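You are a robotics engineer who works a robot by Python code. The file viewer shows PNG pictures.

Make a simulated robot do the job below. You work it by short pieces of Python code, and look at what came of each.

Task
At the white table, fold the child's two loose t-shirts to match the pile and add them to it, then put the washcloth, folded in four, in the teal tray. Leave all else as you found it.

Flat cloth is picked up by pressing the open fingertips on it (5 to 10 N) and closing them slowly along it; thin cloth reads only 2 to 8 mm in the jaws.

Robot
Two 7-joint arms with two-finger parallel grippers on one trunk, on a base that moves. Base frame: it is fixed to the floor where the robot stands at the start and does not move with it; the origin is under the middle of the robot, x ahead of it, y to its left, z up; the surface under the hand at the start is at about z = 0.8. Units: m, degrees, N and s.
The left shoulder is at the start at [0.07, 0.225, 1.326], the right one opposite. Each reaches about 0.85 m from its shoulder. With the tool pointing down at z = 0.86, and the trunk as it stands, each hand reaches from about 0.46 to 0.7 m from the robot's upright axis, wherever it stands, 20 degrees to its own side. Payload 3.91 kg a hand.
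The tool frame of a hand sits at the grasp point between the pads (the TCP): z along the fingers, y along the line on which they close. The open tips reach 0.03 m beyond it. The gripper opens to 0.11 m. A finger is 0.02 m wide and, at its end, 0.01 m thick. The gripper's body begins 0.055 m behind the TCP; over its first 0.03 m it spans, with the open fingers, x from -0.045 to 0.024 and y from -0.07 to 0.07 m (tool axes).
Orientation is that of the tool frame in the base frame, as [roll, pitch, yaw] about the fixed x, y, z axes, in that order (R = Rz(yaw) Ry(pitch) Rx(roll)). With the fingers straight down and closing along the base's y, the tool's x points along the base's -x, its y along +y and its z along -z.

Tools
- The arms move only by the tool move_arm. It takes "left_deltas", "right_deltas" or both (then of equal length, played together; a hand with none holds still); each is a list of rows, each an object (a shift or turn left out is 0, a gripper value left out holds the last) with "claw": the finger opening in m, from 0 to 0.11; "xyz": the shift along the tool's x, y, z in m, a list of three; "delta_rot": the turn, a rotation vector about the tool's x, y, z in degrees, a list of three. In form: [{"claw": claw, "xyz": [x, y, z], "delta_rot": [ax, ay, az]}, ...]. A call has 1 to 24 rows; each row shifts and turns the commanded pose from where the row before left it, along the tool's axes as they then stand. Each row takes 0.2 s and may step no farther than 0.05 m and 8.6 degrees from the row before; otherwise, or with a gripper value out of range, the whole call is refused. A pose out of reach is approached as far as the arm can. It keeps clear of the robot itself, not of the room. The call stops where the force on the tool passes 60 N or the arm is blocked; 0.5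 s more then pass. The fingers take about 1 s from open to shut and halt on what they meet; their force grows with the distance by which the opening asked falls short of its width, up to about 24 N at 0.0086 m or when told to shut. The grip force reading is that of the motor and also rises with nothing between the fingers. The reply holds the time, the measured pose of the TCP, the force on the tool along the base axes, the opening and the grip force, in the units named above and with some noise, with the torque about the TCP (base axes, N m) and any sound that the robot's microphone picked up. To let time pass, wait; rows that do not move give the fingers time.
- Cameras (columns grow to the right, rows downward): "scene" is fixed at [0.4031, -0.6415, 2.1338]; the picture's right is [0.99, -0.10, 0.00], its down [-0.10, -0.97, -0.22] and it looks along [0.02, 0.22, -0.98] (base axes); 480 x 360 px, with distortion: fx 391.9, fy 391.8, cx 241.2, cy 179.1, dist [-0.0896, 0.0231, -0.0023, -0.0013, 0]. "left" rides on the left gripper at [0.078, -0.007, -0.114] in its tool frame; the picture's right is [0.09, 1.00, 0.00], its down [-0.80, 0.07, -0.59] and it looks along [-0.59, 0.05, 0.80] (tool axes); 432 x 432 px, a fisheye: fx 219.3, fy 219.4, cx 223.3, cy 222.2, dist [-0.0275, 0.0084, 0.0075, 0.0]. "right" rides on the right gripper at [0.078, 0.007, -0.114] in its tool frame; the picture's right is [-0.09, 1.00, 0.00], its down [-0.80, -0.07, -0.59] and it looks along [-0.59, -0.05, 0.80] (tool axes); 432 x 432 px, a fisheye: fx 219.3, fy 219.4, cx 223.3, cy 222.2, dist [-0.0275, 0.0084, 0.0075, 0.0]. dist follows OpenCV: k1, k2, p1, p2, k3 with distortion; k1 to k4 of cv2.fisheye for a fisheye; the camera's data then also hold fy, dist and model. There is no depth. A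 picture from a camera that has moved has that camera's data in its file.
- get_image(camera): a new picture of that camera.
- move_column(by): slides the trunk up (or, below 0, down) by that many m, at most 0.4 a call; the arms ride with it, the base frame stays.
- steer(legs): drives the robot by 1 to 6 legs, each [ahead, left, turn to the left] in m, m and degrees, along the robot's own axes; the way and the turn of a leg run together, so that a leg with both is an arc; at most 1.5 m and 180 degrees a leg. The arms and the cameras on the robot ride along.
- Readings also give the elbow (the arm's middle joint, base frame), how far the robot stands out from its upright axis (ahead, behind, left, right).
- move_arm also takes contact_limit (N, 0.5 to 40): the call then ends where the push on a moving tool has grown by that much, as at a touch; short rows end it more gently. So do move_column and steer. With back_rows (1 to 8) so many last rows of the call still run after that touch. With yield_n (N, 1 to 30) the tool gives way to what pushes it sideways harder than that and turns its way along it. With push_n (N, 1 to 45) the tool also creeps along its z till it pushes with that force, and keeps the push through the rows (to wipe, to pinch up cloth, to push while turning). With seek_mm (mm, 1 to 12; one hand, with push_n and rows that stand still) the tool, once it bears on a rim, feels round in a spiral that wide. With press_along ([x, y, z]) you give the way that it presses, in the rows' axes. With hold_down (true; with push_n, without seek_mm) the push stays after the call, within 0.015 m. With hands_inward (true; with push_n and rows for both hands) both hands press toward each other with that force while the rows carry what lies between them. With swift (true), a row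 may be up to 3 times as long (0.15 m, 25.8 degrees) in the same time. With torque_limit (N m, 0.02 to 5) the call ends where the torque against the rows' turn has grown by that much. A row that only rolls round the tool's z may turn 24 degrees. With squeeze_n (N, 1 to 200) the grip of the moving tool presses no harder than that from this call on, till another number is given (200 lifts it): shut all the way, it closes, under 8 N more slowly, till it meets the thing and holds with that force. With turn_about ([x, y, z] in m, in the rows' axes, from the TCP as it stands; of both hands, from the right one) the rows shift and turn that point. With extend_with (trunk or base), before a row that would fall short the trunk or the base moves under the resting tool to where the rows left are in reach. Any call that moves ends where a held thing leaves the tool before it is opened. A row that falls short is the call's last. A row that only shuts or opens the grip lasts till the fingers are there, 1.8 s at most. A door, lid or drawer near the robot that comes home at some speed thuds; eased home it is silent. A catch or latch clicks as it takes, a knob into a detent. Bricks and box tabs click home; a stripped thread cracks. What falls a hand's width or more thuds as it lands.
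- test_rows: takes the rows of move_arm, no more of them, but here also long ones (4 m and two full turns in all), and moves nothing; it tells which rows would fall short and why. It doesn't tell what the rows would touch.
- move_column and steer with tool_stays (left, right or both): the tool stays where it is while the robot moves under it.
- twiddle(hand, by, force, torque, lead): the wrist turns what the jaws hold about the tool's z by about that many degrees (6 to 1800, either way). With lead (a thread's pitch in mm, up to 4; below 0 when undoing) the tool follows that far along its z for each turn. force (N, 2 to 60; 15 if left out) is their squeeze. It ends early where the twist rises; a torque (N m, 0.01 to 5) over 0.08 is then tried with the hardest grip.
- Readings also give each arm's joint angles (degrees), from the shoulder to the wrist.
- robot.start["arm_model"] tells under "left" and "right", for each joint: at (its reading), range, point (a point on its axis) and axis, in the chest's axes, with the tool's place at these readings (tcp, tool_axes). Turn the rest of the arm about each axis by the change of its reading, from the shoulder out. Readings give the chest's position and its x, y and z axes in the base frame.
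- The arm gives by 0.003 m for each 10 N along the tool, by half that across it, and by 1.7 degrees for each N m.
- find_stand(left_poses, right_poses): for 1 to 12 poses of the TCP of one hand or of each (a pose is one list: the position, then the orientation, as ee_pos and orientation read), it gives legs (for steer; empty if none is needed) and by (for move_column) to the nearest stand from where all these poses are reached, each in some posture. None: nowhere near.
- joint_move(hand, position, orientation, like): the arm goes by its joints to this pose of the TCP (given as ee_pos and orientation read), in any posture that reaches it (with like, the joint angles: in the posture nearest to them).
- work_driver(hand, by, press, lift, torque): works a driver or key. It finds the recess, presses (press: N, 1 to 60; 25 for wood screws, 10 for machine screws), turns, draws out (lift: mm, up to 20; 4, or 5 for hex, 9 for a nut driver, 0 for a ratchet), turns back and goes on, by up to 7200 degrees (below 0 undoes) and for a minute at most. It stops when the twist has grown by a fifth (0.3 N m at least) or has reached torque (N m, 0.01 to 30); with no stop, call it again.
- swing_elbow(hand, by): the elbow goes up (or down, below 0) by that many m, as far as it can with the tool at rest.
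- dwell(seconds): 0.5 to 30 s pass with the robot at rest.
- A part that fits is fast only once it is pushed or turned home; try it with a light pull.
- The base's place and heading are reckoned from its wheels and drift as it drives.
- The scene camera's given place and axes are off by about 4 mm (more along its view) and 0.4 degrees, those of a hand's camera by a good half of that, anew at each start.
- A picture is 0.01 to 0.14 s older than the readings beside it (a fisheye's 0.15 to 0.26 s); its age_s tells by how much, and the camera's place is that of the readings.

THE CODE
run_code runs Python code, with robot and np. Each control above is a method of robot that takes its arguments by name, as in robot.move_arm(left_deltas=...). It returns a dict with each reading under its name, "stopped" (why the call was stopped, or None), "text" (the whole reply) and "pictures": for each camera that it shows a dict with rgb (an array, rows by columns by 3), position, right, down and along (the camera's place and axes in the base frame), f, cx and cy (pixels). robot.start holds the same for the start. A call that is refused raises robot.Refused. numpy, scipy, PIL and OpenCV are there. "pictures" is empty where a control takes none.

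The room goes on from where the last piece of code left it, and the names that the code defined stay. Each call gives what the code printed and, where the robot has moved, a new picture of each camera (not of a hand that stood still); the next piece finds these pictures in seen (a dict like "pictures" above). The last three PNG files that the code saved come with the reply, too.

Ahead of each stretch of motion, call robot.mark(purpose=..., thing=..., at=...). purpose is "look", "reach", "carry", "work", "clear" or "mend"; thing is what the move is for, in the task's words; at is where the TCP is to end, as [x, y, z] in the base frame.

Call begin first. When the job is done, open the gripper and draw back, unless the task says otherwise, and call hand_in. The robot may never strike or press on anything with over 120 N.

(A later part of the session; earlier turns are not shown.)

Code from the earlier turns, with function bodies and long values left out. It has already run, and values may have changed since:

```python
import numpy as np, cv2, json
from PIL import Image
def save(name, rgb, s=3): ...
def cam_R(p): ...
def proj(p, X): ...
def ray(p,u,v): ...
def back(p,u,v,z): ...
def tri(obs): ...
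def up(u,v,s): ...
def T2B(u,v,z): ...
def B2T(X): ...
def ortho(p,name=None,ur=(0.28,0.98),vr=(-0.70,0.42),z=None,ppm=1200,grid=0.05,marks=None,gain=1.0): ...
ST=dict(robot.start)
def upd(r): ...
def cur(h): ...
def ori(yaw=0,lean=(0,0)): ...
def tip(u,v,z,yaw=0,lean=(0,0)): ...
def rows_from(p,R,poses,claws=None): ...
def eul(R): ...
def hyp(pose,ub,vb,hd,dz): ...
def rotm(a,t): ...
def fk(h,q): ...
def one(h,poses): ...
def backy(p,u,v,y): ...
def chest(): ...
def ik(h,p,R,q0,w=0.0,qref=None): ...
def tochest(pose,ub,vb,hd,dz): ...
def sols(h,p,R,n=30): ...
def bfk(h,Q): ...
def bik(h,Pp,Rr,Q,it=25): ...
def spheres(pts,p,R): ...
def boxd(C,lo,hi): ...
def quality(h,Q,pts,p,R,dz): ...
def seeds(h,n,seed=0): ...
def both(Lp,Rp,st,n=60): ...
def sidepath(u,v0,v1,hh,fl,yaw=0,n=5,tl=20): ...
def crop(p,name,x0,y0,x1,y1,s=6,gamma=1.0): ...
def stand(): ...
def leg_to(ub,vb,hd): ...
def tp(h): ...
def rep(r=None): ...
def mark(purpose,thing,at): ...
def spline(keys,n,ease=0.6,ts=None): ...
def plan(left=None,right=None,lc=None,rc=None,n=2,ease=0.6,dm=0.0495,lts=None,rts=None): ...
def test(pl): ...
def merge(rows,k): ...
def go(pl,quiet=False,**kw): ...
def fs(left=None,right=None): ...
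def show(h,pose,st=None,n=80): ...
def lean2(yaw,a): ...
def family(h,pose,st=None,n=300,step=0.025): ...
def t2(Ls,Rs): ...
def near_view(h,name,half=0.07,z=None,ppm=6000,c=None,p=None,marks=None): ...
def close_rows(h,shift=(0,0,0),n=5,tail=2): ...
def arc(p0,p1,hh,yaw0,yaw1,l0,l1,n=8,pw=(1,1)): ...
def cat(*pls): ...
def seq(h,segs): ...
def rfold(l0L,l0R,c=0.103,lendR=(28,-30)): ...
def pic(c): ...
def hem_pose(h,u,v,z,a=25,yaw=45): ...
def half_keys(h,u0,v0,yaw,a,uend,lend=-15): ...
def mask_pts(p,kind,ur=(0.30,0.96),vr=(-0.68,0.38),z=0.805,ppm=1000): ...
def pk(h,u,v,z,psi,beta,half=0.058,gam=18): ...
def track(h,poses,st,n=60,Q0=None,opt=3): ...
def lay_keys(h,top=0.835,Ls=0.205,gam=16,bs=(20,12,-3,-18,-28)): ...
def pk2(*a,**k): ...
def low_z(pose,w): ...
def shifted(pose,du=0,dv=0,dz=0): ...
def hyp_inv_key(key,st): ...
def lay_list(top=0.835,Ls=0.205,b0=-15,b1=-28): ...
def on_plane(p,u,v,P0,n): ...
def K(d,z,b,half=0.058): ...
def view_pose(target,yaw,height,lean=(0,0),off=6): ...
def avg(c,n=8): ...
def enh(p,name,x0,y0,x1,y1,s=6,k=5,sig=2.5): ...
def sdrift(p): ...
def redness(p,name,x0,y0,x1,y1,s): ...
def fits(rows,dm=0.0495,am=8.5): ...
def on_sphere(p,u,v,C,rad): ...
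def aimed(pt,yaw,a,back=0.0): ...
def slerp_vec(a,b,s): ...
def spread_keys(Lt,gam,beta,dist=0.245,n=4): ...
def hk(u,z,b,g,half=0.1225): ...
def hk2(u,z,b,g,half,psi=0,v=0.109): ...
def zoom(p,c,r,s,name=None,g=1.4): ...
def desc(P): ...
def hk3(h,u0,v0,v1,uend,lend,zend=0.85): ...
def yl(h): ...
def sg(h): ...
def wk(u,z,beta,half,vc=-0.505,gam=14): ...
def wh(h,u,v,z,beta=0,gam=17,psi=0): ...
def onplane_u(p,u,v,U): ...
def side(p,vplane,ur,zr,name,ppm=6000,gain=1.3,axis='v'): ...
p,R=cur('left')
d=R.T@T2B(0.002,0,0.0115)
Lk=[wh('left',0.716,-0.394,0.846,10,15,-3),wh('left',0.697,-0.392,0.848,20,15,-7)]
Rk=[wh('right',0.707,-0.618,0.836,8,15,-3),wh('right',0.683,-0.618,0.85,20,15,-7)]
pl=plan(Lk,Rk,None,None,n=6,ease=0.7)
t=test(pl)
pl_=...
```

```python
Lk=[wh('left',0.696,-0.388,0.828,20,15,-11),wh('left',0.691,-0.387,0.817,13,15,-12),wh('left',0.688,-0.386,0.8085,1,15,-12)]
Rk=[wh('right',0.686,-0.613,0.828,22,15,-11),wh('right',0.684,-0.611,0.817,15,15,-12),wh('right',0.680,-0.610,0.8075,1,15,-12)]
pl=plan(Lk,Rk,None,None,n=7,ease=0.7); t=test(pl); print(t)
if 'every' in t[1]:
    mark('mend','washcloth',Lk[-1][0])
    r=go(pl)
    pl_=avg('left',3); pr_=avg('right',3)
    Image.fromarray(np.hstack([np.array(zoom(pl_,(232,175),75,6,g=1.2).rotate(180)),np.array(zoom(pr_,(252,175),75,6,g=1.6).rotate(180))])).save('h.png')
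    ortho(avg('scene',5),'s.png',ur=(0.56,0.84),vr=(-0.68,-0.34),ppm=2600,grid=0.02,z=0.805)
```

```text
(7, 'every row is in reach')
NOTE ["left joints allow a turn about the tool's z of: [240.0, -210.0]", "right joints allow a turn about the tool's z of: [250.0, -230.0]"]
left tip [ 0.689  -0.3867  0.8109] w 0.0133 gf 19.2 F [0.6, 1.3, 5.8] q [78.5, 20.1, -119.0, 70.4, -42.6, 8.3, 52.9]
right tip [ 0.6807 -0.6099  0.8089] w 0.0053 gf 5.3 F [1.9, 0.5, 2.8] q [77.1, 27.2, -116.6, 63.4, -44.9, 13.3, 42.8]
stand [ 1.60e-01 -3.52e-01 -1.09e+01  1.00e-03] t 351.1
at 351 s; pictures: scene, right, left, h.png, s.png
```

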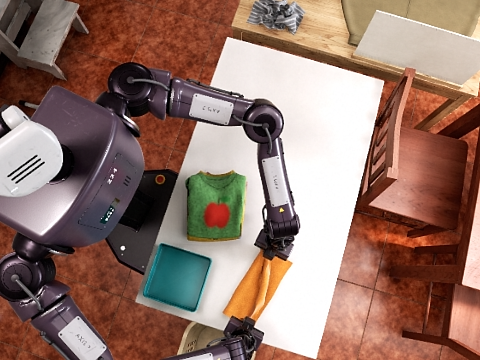

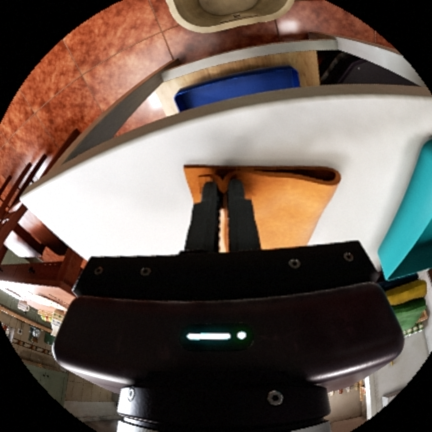

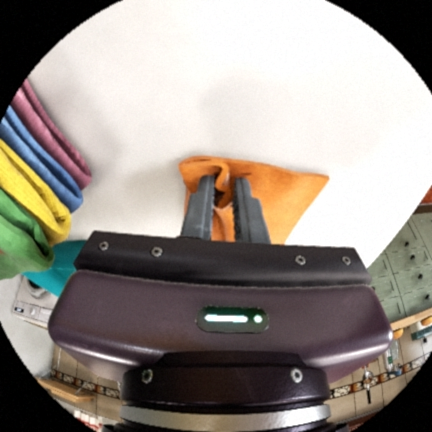

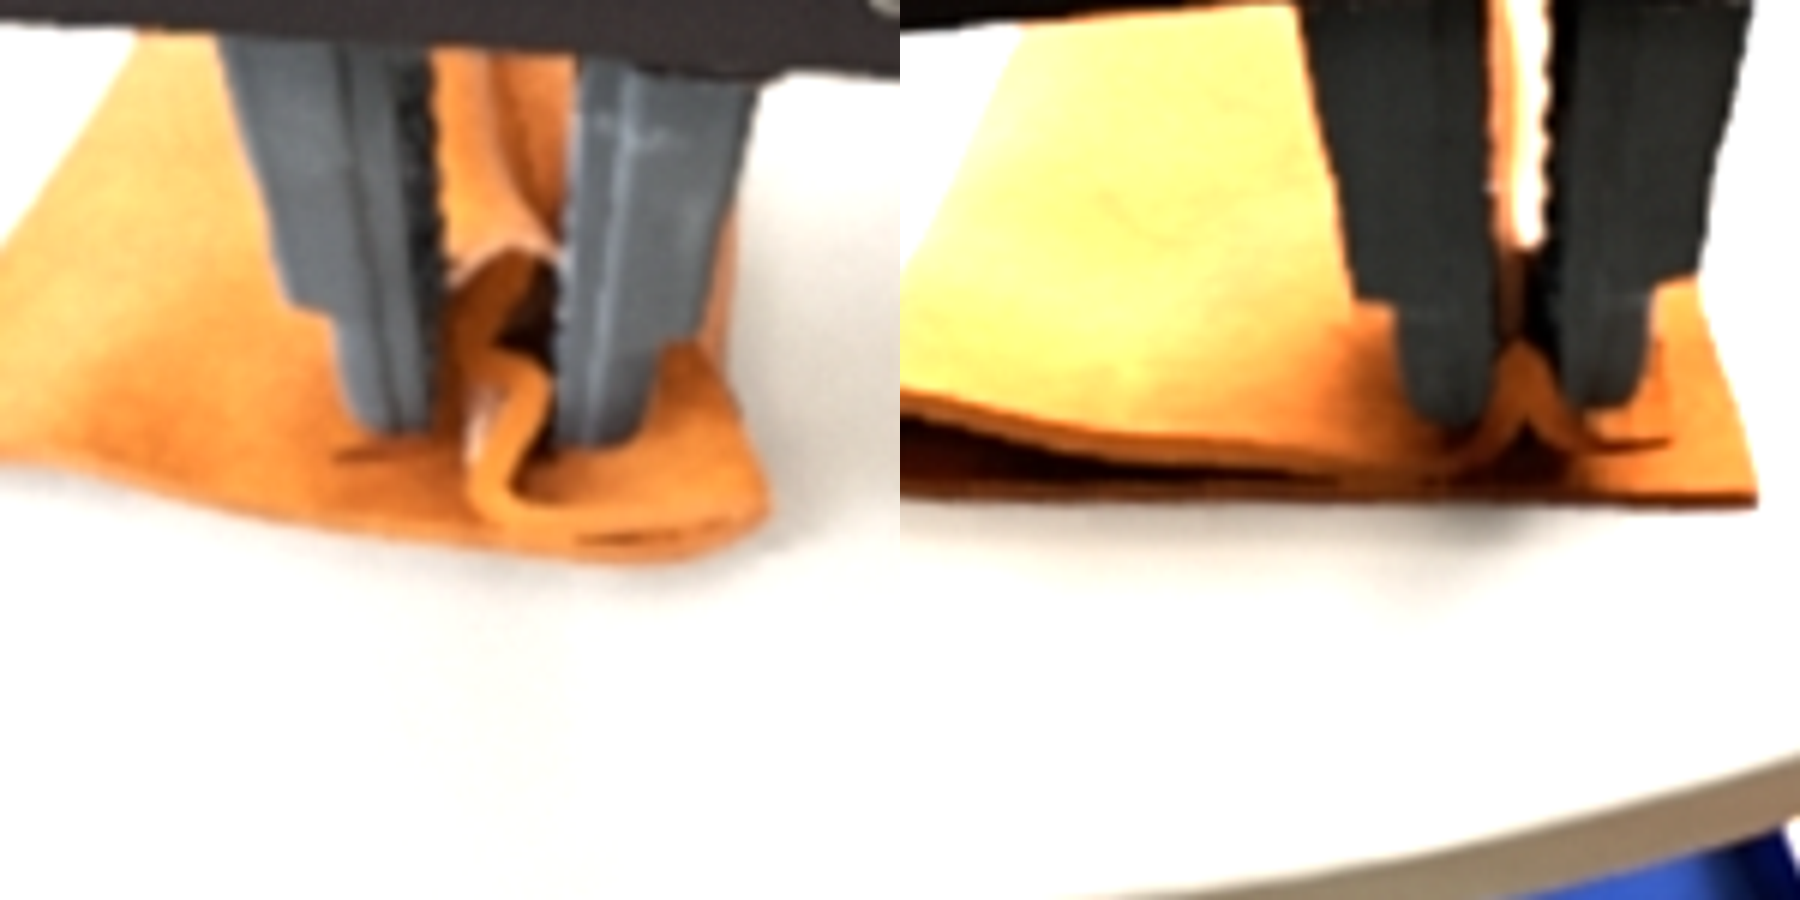

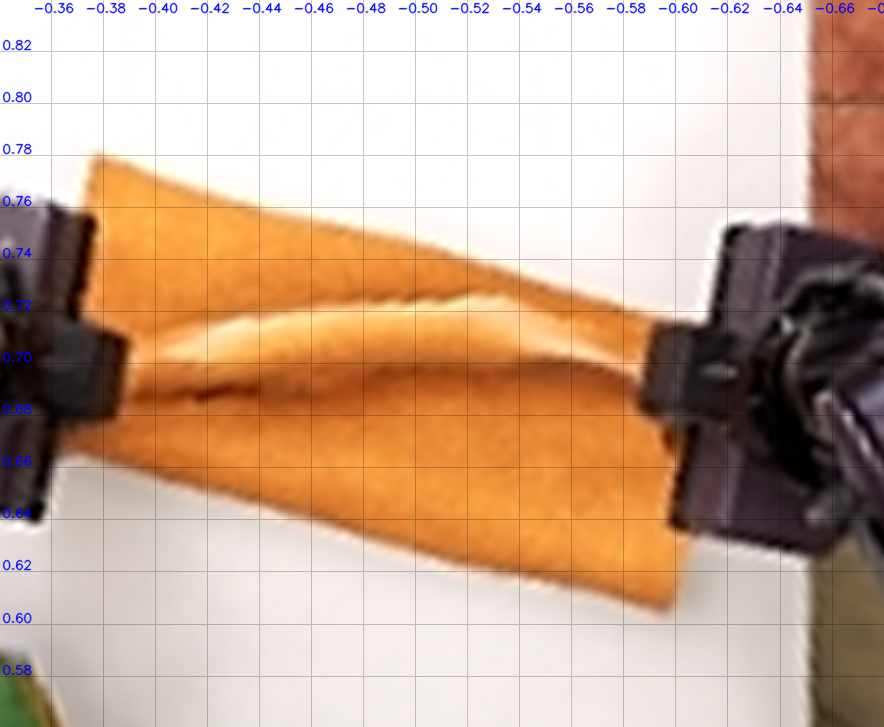

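```python
fv=np.array([np.cos(np.radians(-12)),np.sin(np.radians(-12))])
rows={}
n=8
for h,w1,dz in(('left',0.08,-0.0014),('right',0.027,-0.0004)):
    p,R=cur(h); w0=ST[h+'_width']; sh=(w1-w0)/2
    d=R.T@T2B(fv[0]*sh,fv[1]*sh,dz)/n
    rr=[{'claw':float(w0+(w1-w0)*min(1,(i+1)/n)),'xyz':[float(x) for x in (d if i>0 else d*0.0)]} for i in range(n+1)]
    rows[h+'_deltas']=rr
mark('mend','washcloth',cur('left')[0]+T2B(0.033,-0.007,0))
r=go(rows)
pl_=avg('left',3); pr_=avg('right',3)
Image.fromarray(np.hstack([np.array(zoom(pl_,(225,175),100,4,g=1.2).rotate(180)),np.array(zoom(pr_,(252,175),100,4,g=1.6).rotate(180))])).save('h.png')
ortho(avg('scene',5),'s.png',ur=(0.56,0.84),vr=(-0.68,-0.34),ppm=2600,grid=0.02,z=0.805)
```

```text
NOTE ["left joints allow a turn about the tool's z of: [240.0, -230.0]", "right joints allow a turn about the tool's z of: [260.0, -230.0]"]
left tip [ 0.7201 -0.3934  0.8088] w 0.0798 gf 0.8 F [-0.7, 2.6, 4.0] q [77.6, 14.5, -119.4, 58.7, -43.9, 14.7, 49.5]
right tip [ 0.6896 -0.6119  0.8083] w 0.027 gf 0.0 F [-1.3, 1.2, 4.1] q [76.6, 25.0, -116.7, 58.9, -45.5, 16.1, 41.8]
stand [ 1.60e-01 -3.52e-01 -1.09e+01  1.00e-03] t 354.7
at 355 s; pictures: scene, right, left, h.png, s.png
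```

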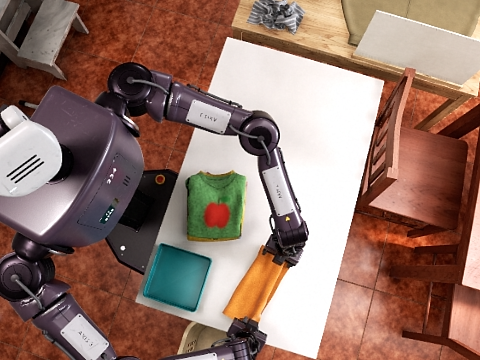

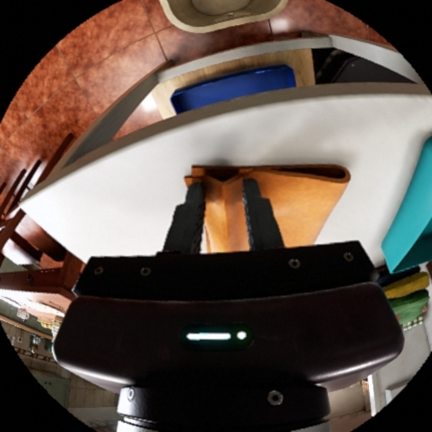

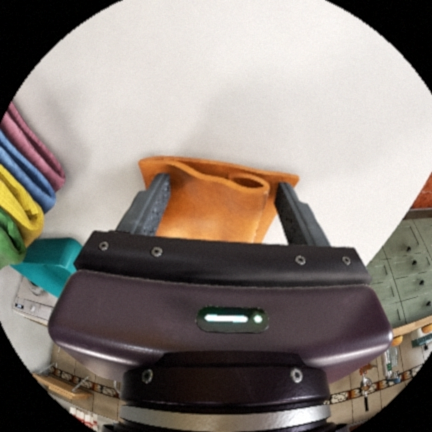

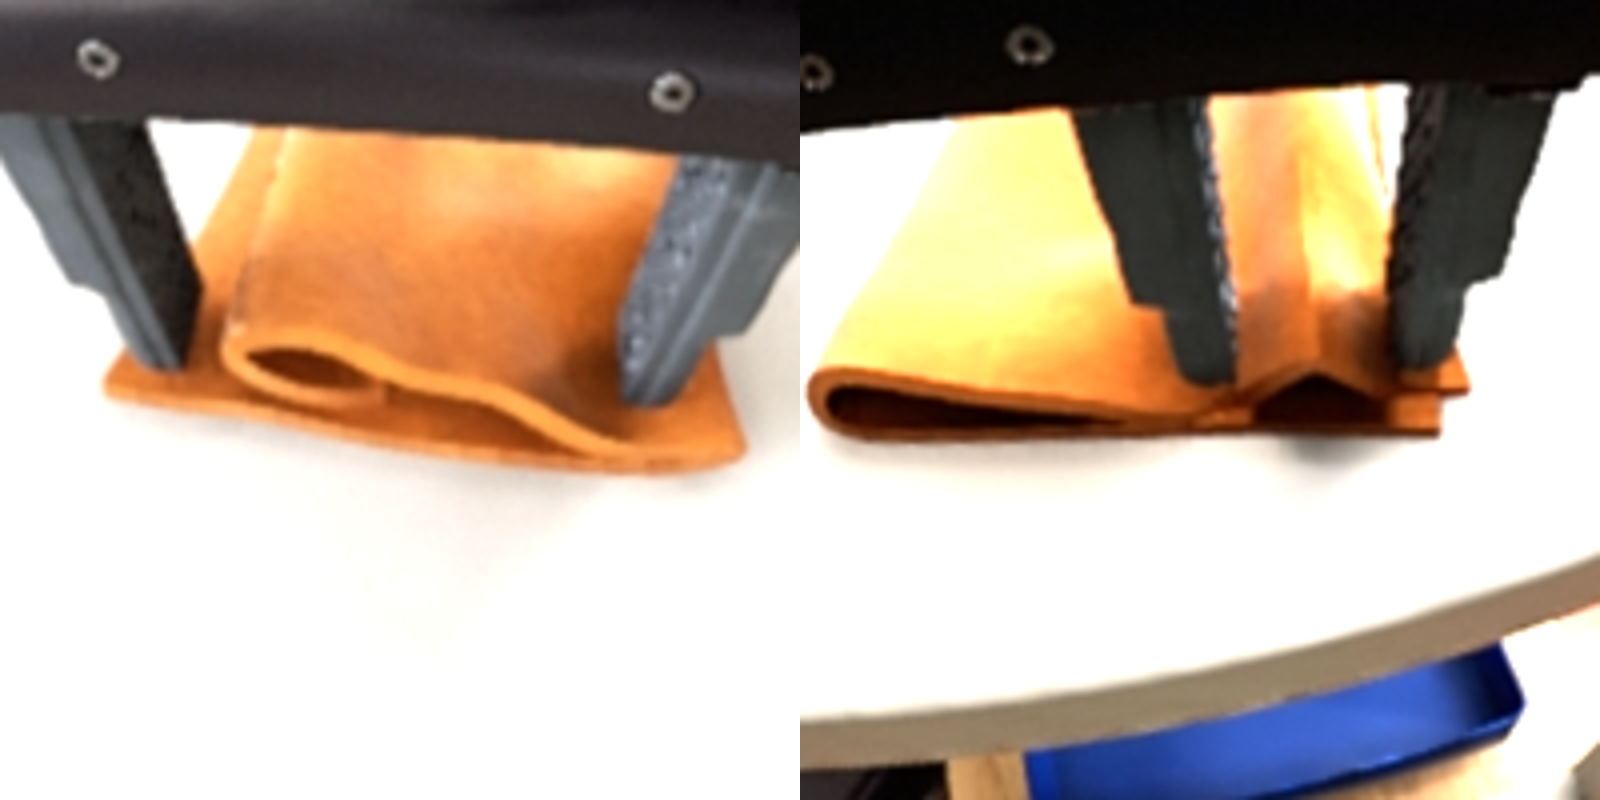

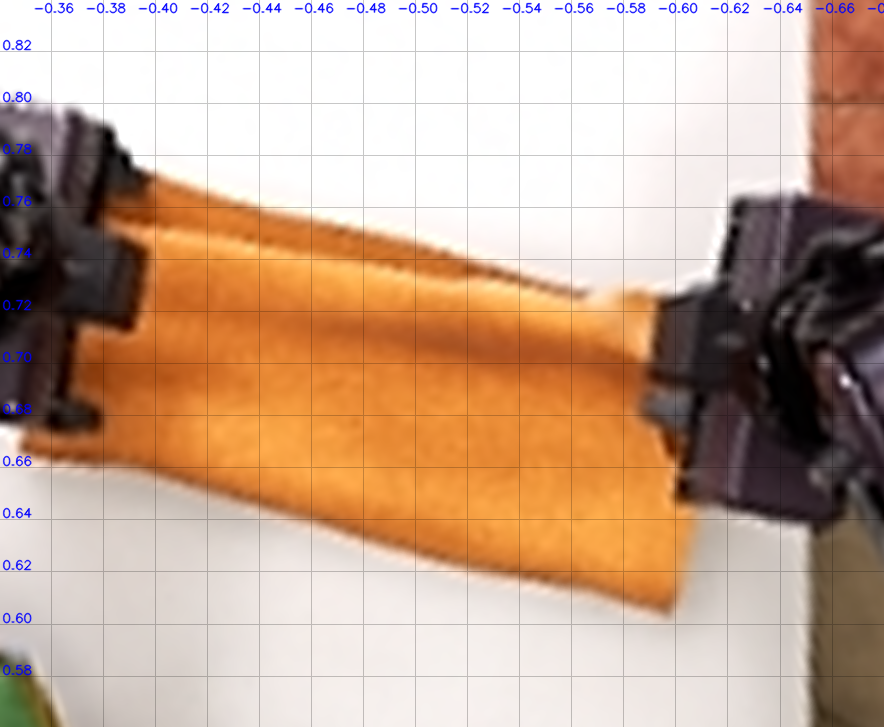

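```python
off=np.array([0,0,0.0017])
A=wh('left',0.729,-0.393,0.832+0.0017,2,15,-12); B=wh('left',0.741,-0.393,0.832+0.0017,3,15,-12)
C=wh('left',0.743,-0.393,0.815+0.0017,3,15,-12); D=wh('left',0.734,-0.391,0.815+0.0017,3,15,-12)
L=seq('left',[([A,B],4,0.034,0.2),([C],2,0.034,0.3),([D],4,0.005,0.0)])
for j,c in enumerate((0.078,0.055,0.034,0.034,0.034,0.034,0.026,0.018,0.010,0.005)): L[j]['claw']=c
t=test({'left_deltas':L}); print(t)
if 'every' in t[1]:
    mark('mend','washcloth',D[0])
    r=go({'left_deltas':L})
    pl_=avg('left',3)
    zoom(pl_,(222,175),80,6,g=1.2).rotate(180).save('h.png')
```

```text
(10, 'every row is in reach')
NOTE ["left joints allow a turn about the tool's z of: [240.0, -230.0]"]
left tip [ 0.7351 -0.3907  0.8145] w 0.0046 gf 0.0 F [1.3, 1.3, 0.6] q [77.7, 16.0, -118.1, 59.5, -43.1, 12.4, 48.6]
right tip [ 0.6899 -0.6119  0.8083] w 0.027 gf 0.0 F [-1.3, 1.0, 4.1] q [76.7, 25.1, -116.7, 59.0, -45.5, 16.0, 41.9]
stand [ 1.60e-01 -3.52e-01 -1.09e+01  1.00e-03] t 357.3
at 357 s; pictures: scene, left, h.png
```

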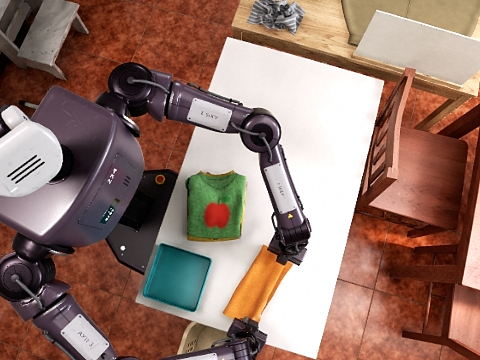

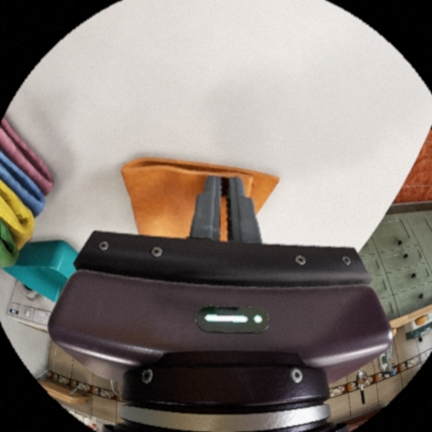

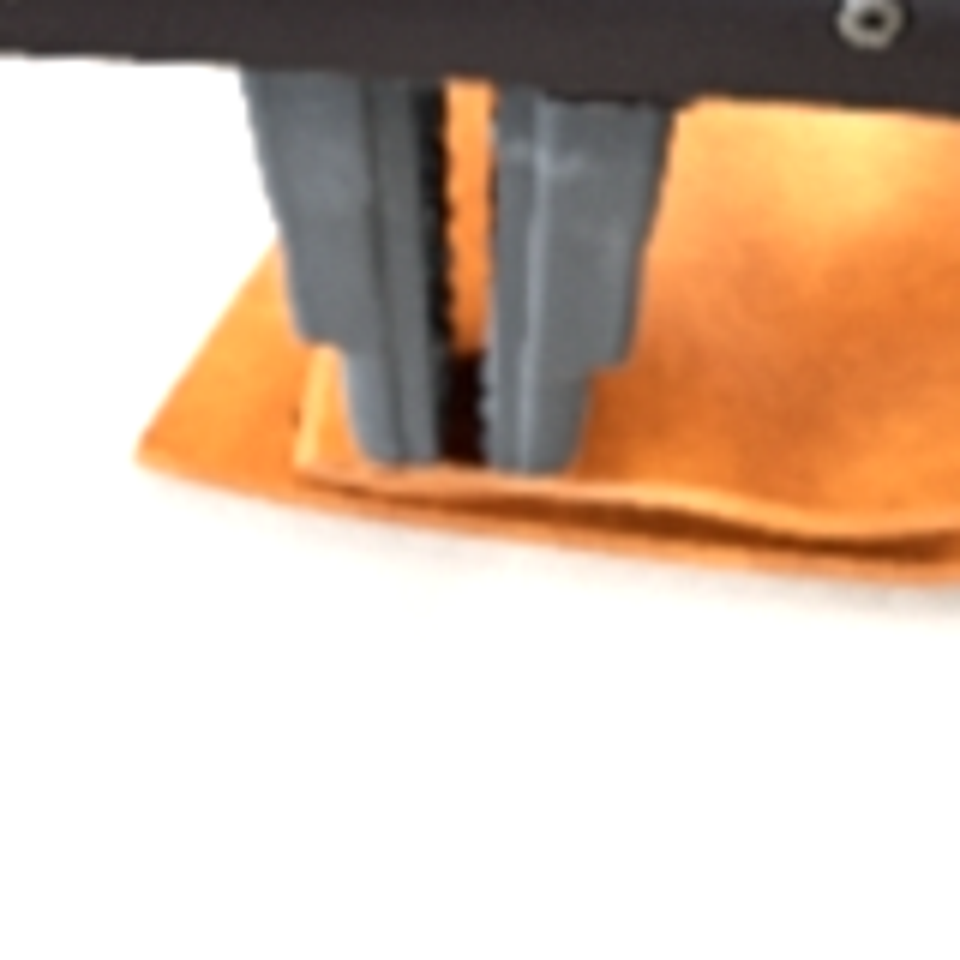

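```python
A=wh('left',0.742,-0.392,0.826,-6,15,-12); B=wh('left',0.744,-0.392,0.8145,-13,15,-12)
L=seq('left',[([A],3,0.036,0.2),([B],3,0.036,0.4)])
for j,c in enumerate((0.012,0.036,0.036,0.036,0.036,0.036)): L[j]['claw']=c
t=test({'left_deltas':L}); print(t, low_z(B,0.036))
if 'every' in t[1]:
    mark('mend','washcloth',B[0])
    r=go({'left_deltas':L})
    pl_=avg('left',3)
    zoom(pl_,(222,175),80,6,g=1.2).rotate(180).save('h.png')
```

```text
(6, 'every row is in reach') 0.8063816028193618
NOTE ["left joints allow a turn about the tool's z of: [230.0, -120.0]"]
left tip [ 0.7449 -0.3919  0.8146] w 0.0357 gf 0.1 F [0.7, 1.7, -0.1] q [70.5, -8.2, -143.3, 14.4, -45.8, 57.9, 50.5]
right tip [ 0.69   -0.612   0.8084] w 0.027 gf 0.0 F [-0.7, 1.2, 4.0] q [76.7, 25.1, -116.7, 59.1, -45.5, 16.0, 41.9]
stand [ 1.60e-01 -3.52e-01 -1.09e+01  1.00e-03] t 359.7
at 360 s; pictures: scene, left, h.png
```

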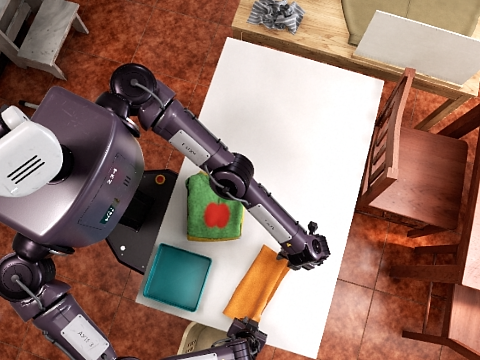

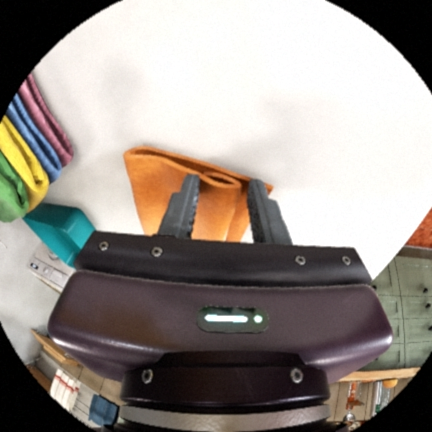

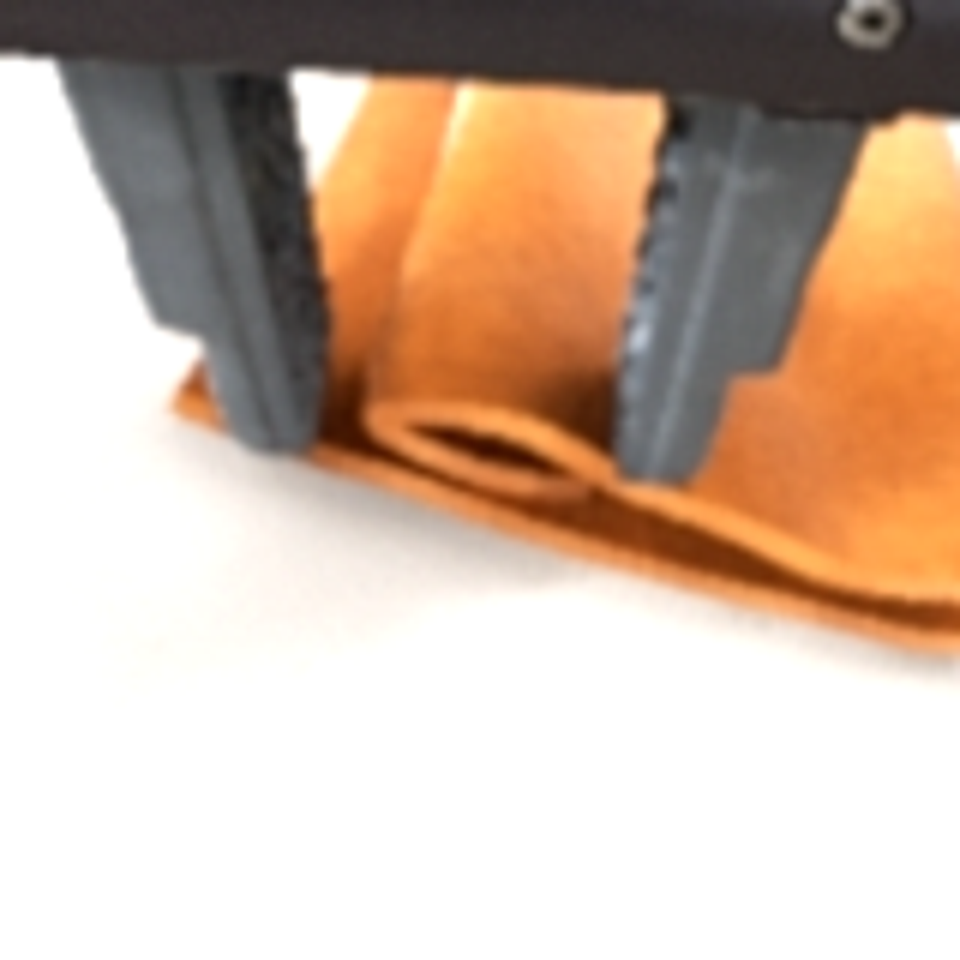

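```python
A=wh('left',0.7425,-0.399,0.8145,-12,15,-12); B=wh('left',0.729,-0.396,0.8115,-11,15,-12)
L=seq('left',[([A],1,0.036,0.0),([B],5,0.005,0.0)])
for j,c in enumerate((0.031,0.025,0.019,0.013,0.008,0.005)): L[j]['claw']=c
mark('mend','washcloth',B[0])
r=go({'left_deltas':L})
pl_=avg('left',3)
zoom(pl_,(222,175),80,6,g=1.2).rotate(180).save('h.png')
```

```text
NOTE ["left joints allow a turn about the tool's z of: [240.0, -140.0]"]
left tip [ 0.7288 -0.396   0.8125] w 0.0065 gf 3.8 F [1.3, -0.4, 2.9] q [74.0, -1.3, -127.0, 28.5, -53.8, 40.3, 43.3]
right tip [ 0.69   -0.612   0.8083] w 0.027 gf 0.0 F [-1.0, 0.5, 4.4] q [76.7, 25.1, -116.7, 59.1, -45.5, 16.0, 41.9]
stand [ 1.60e-01 -3.52e-01 -1.09e+01  1.00e-03] t 361.5
at 362 s; pictures: scene, left, h.png
```

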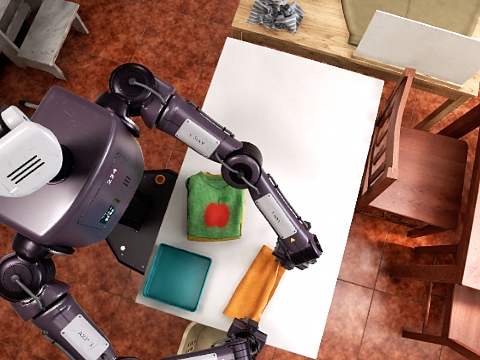

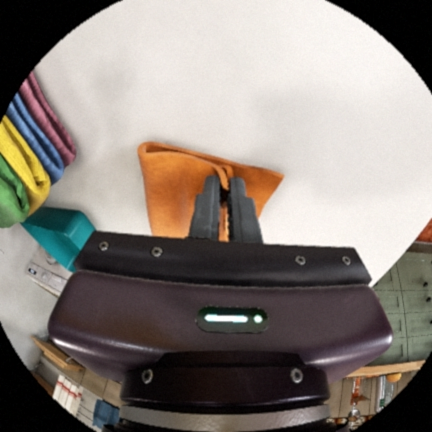

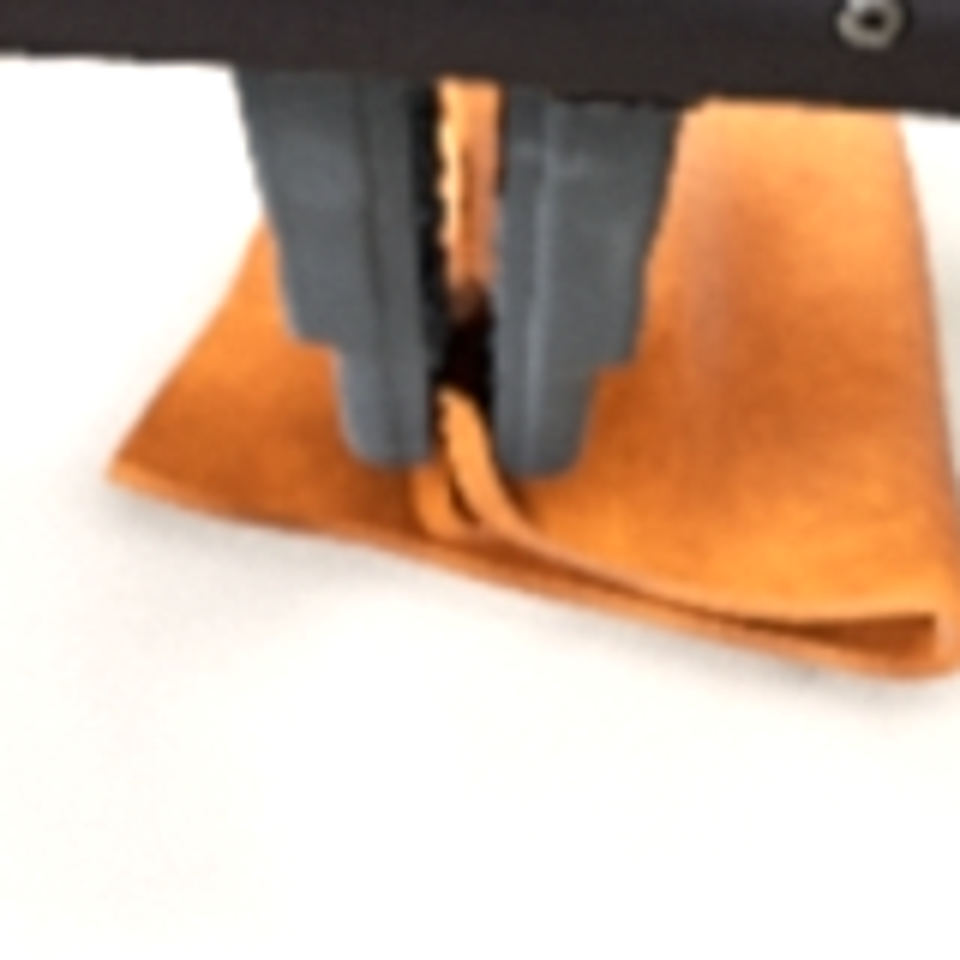

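```python
Lk=[wh('left',0.724,-0.395,0.832,6,15,-12),wh('left',0.722,-0.394,0.843,27,15,-12)]
pl=plan(Lk,None,None,None,n=6,ease=0.6)
mark('mend','washcloth',Lk[-1][0])
r=go(pl)
pl_=avg('left',3)
zoom(pl_,(212,165),80,6,g=1.2).rotate(180).save('h.png')
ortho(avg('scene',5),'s.png',ur=(0.56,0.84),vr=(-0.68,-0.34),ppm=2600,grid=0.02,z=0.805)
```

```text
NOTE ["left joints allow a turn about the tool's z of: [240.0, -250.0]"]
left tip [ 0.7216 -0.3948  0.8421] w 0.0065 gf 4.3 F [-0.7, 2.0, -0.4] q [75.1, 31.5, -114.1, 88.3, -27.5, -22.7, 42.2]
right tip [ 0.6902 -0.6121  0.8082] w 0.027 gf 0.0 F [-1.5, -0.4, 3.8] q [76.8, 25.1, -116.7, 59.1, -45.6, 16.0, 41.9]
stand [  0.16   -0.352 -10.9     0.   ] t 363.8
at 364 s; pictures: scene, left, h.png, s.png
```

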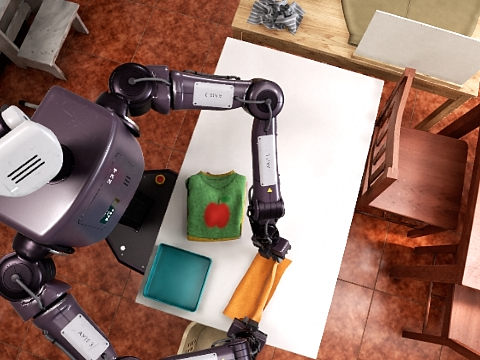

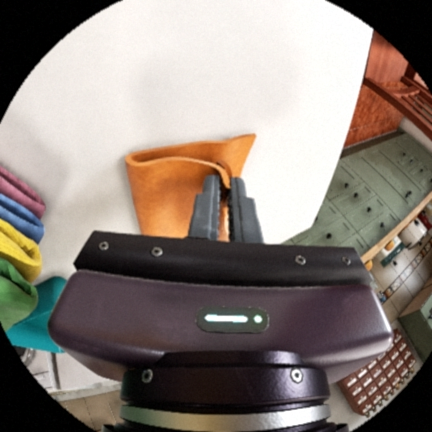

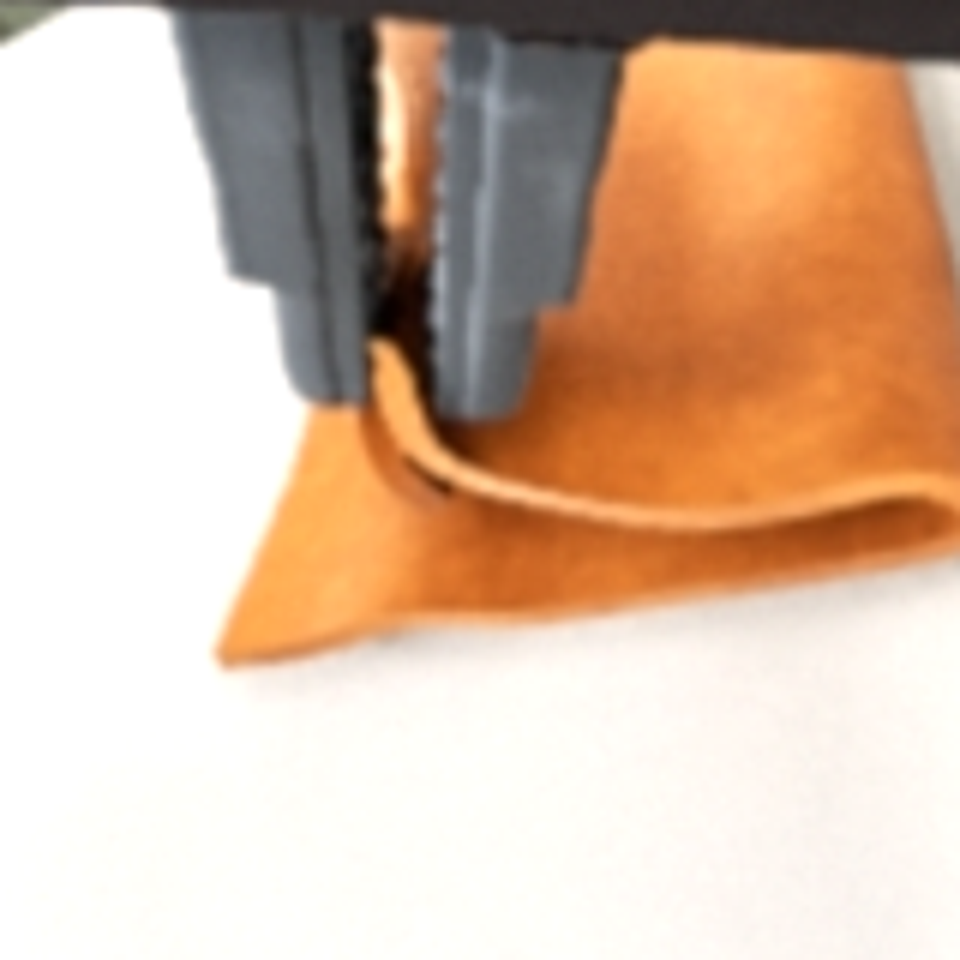

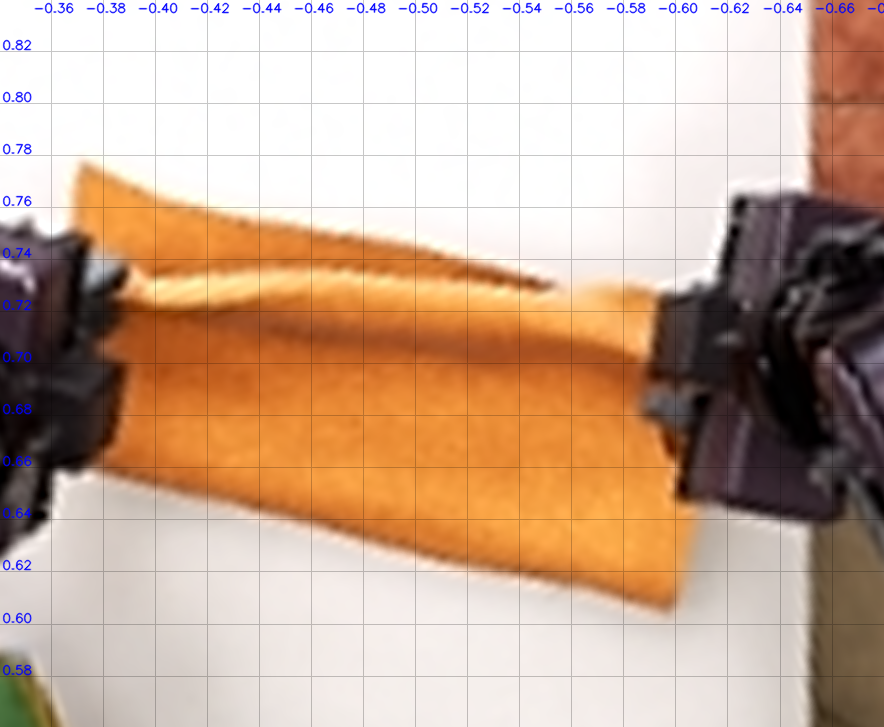

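```python
def lf(s,z,b): return wh('left',0.729+fv[0]*s,-0.396+fv[1]*s,z,b,15,-12)
Lk=[lf(0.006,0.836,28),lf(0.014,0.826,28),lf(0.009,0.8195,26),lf(0.0,0.815,17),lf(-0.004,0.8088,3)]
L=seq('left',[(Lk[:2],3,None,0.4),(Lk[2:],7,None,0.3)])
for x in L: x.pop('claw',None)
print(fits(L,0.0495))
mark('mend','washcloth',Lk[-1][0])
r=go({'left_deltas':L})
pl_=avg('left',3)
zoom(pl_,(212,165),80,6,g=1.2).rotate(180).save('h.png')
ortho(avg('scene',5),'s.png',ur=(0.56,0.84),vr=(-0.68,-0.34),ppm=2600,grid=0.02,z=0.805)
```

```text
True
NOTE ["left joints allow a turn about the tool's z of: [240.0, -230.0]"]
left tip [ 0.7253 -0.3951  0.8105] w 0.0072 gf 6.0 F [0.1, 0.4, 4.7] q [73.4, 17.1, -109.5, 58.7, -48.7, 7.5, 43.2]
right tip [ 0.6901 -0.6121  0.8083] w 0.027 gf 0.1 F [-1.0, -0.6, 3.3] q [76.8, 25.1, -116.7, 59.1, -45.6, 16.0, 41.9]
stand [  0.16   -0.352 -10.9     0.   ] t 366.3
at 366 s; pictures: scene, left, h.png, s.png
```

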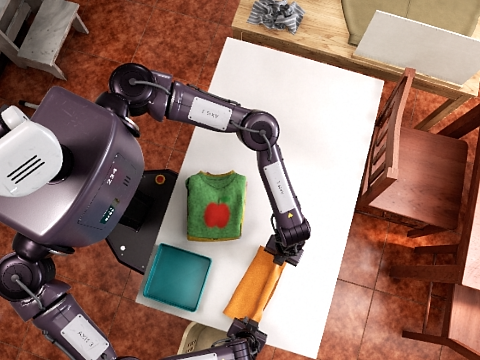

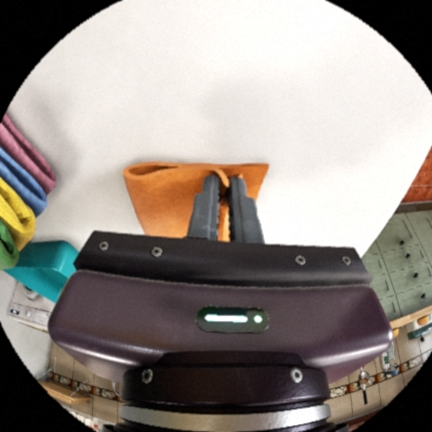

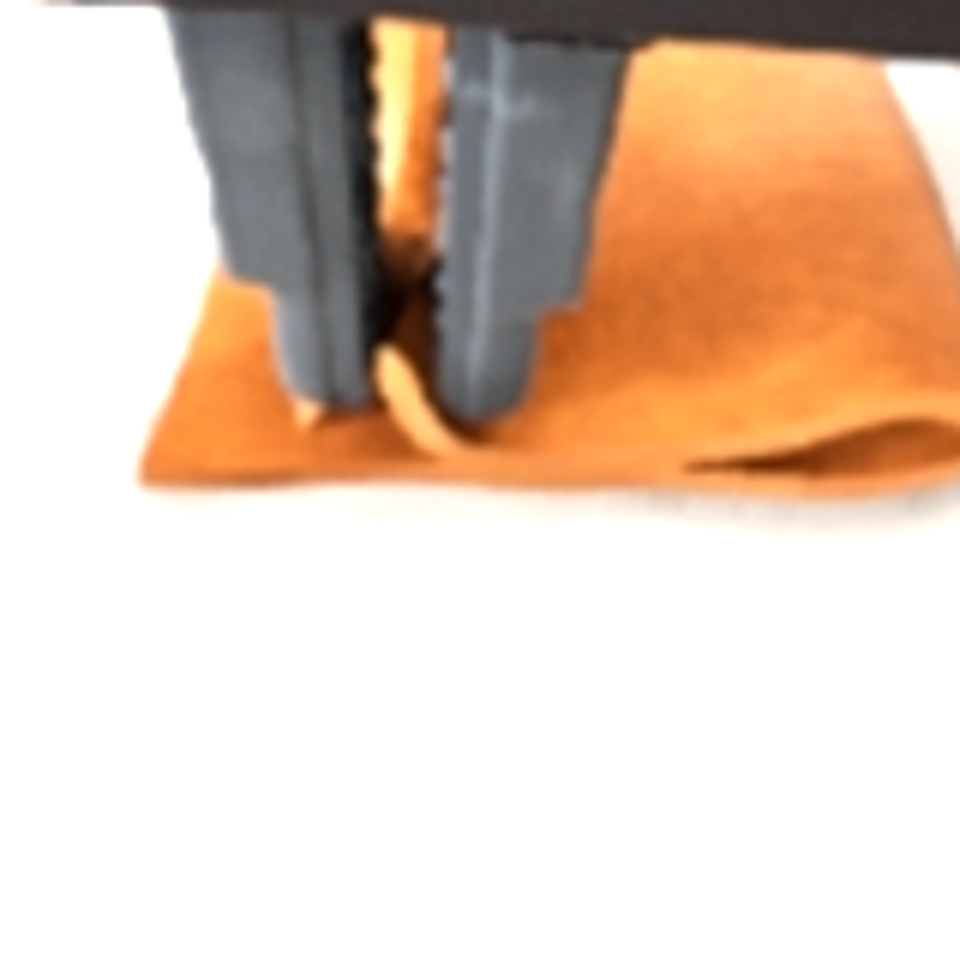

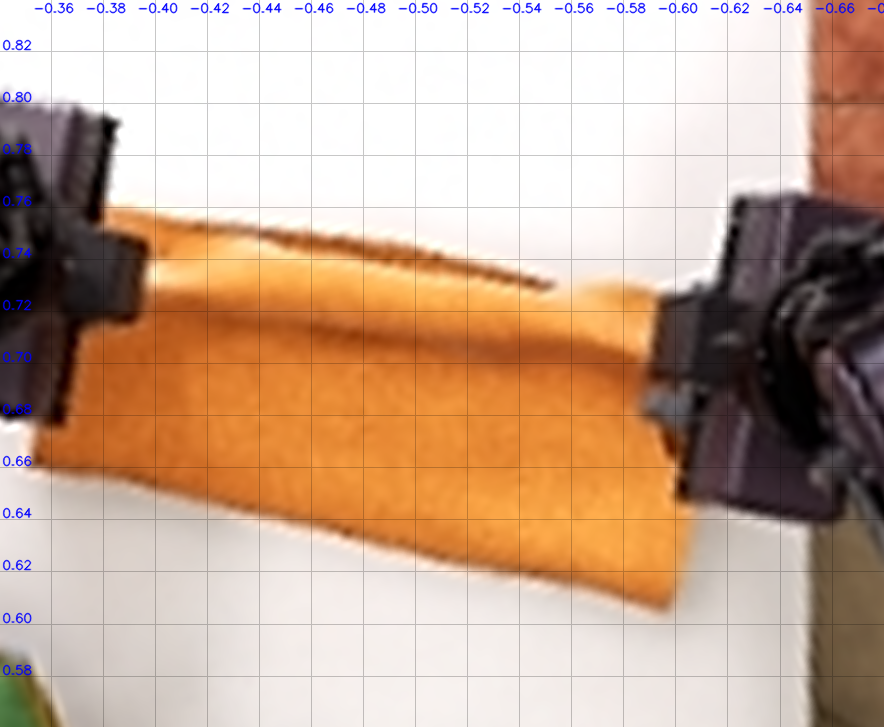

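```python
p,R=cur('left')
Rn=wh('left',0.725,-0.395,0.81,-1.5,15,-12)[1]
tt=p+0.03*R[:,2]
P1=(tt+T2B(0,0,-0.0012)-0.03*Rn[:,2],Rn); P2=(P1[0]+T2B(fv[0]*0.011,fv[1]*0.011,-0.0003),Rn)
L=seq('left',[([P1],2,None,0.0),([P2],5,0.03,0.0)])
L[0].pop('claw',None)
for j in range(1,7): L[j]['claw']=float(0.0072+(0.030-0.0072)*min(1,j/5))
mark('mend','washcloth',P2[0])
r=go({'left_deltas':L})
pl_=avg('left',3)
zoom(pl_,(212,165),80,6,g=1.2).rotate(180).save('h.png')
ortho(avg('scene',5),'s.png',ur=(0.56,0.84),vr=(-0.68,-0.34),ppm=2600,grid=0.02,z=0.805)
```

```text
NOTE ["left joints allow a turn about the tool's z of: [240.0, -240.0]"]
left tip [ 0.7364 -0.3973  0.8083] w 0.0293 gf 0.1 F [-1.9, 2.5, 2.8] q [73.2, 10.3, -111.2, 46.0, -52.6, 16.1, 40.1]
right tip [ 0.6901 -0.6122  0.8083] w 0.027 gf 0.2 F [-1.1, 0.1, 3.1] q [76.8, 25.1, -116.7, 59.1, -45.5, 16.0, 41.9]
stand [  0.16   -0.352 -10.9     0.   ] t 368.0
at 368 s; pictures: scene, left, h.png, s.png
```

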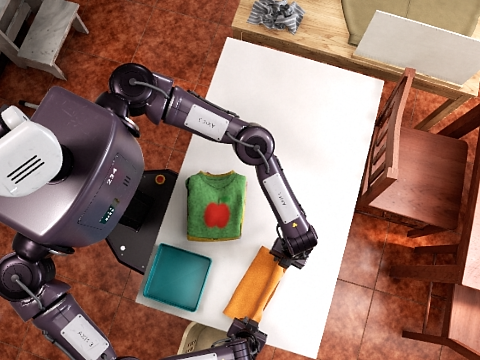

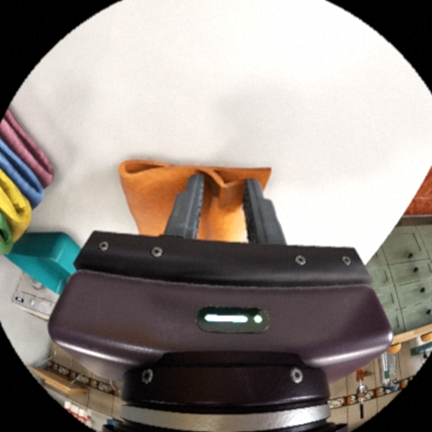

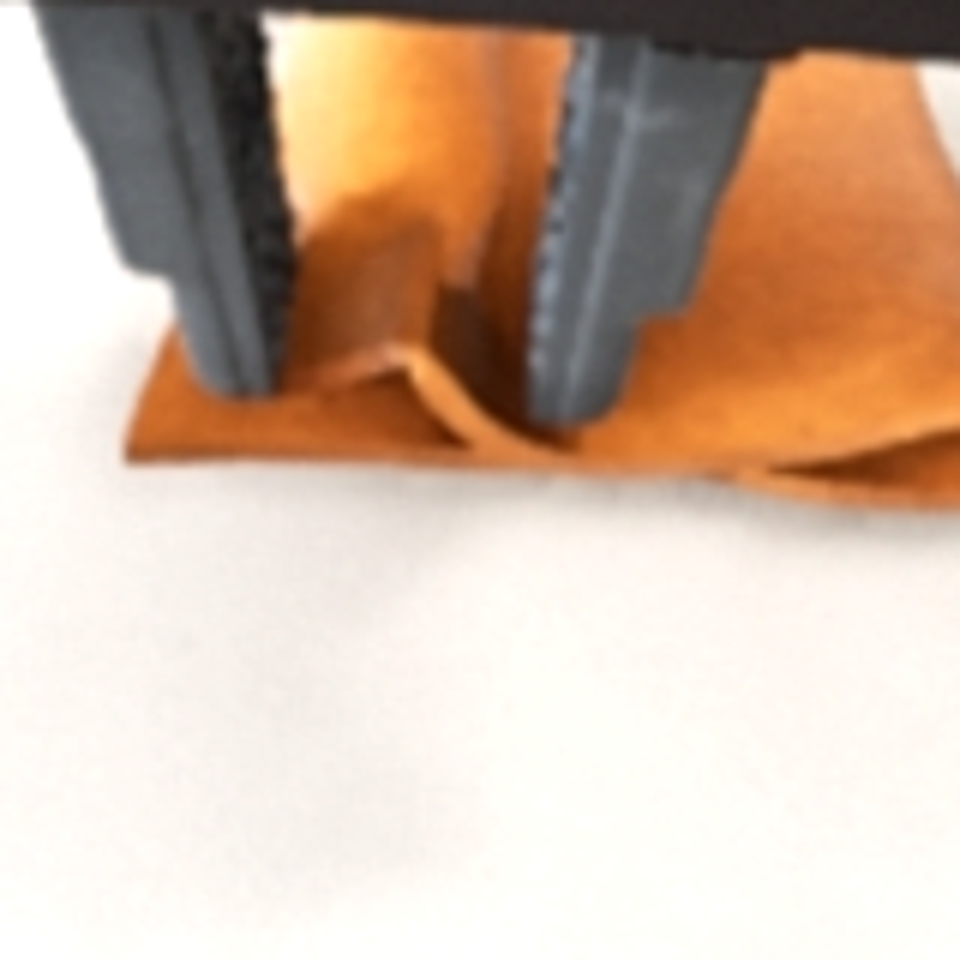

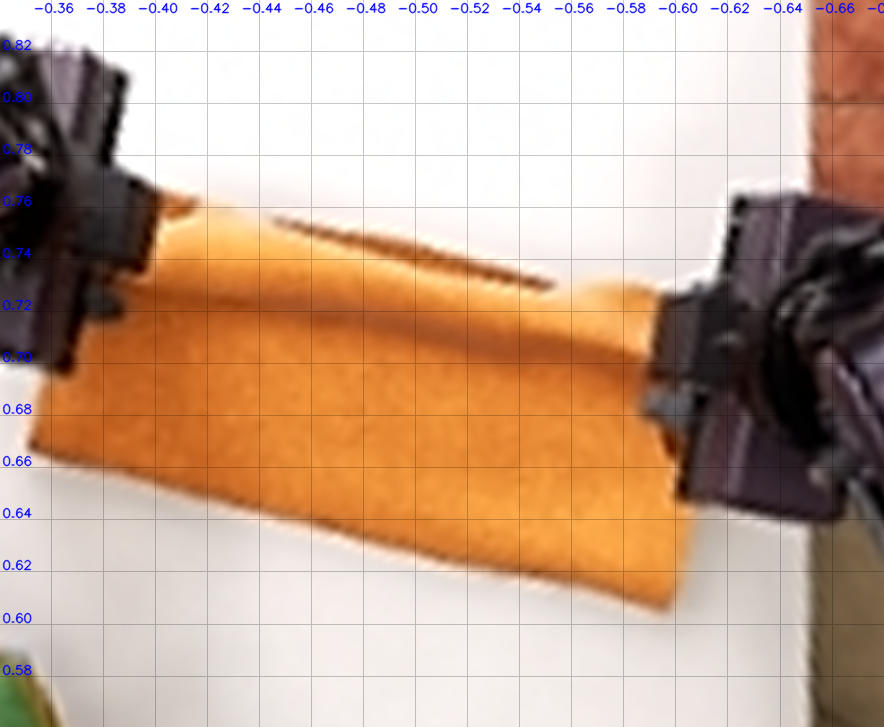

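```python
ps=avg('scene',8)
ortho(ps,'s.png',ur=(0.30,0.56),vr=(-0.67,-0.38),ppm=3000,grid=0.02,z=0.848)
def tr(h,u,z,b,yaw,v=-0.545,lv=0): return tip(u,v,z,yaw,(b,lv))
for h,yaws in(('right',(90,)),('left',(-90,))):
  for yaw in yaws:
    s=1 if yaw>0 else -1
    for lv in(0,s*12):
        seqs=[tip(0.70,-0.5,0.86,-12+s*40,(12,0)),tip(0.683,-0.498,0.805,-12,lean2(-12,12)),tip(0.66,-0.5,0.93,-12+s*30,(10,0)),tr(h,0.57,0.94,15,yaw,lv=lv),tr(h,0.49,0.91,25,yaw,lv=lv),tr(h,0.43,0.865,28,yaw,lv=lv),tr(h,0.39,0.823,28,yaw,lv=lv),tr(h,0.38,0.90,20,yaw,lv=lv)]
        other=[tip(0.68,-0.22,0.97,-80,(10,-20))]*len(seqs) if h=='right' else [tip(0.62,-0.80,0.97,70,(10,20))]*len(seqs)
        print(h,yaw,lv,t2(other,seqs) if h=='right' else t2(seqs,other))
```

```text
right 90 0 every row is in reach
right 90 12 every row is in reach
left -90 0 left hand would fall short: row 5, 6, 7, 8 (row 5: the arm would meet the robot's body; short by 0.011 m and 1.0 degrees)
left -90 -12 left hand would fall short: row 7 (row 7: the arm would meet the robot's body; short by 0.019 m and 0.0 degrees)
at 368 s; pictures: scene, s.png
```

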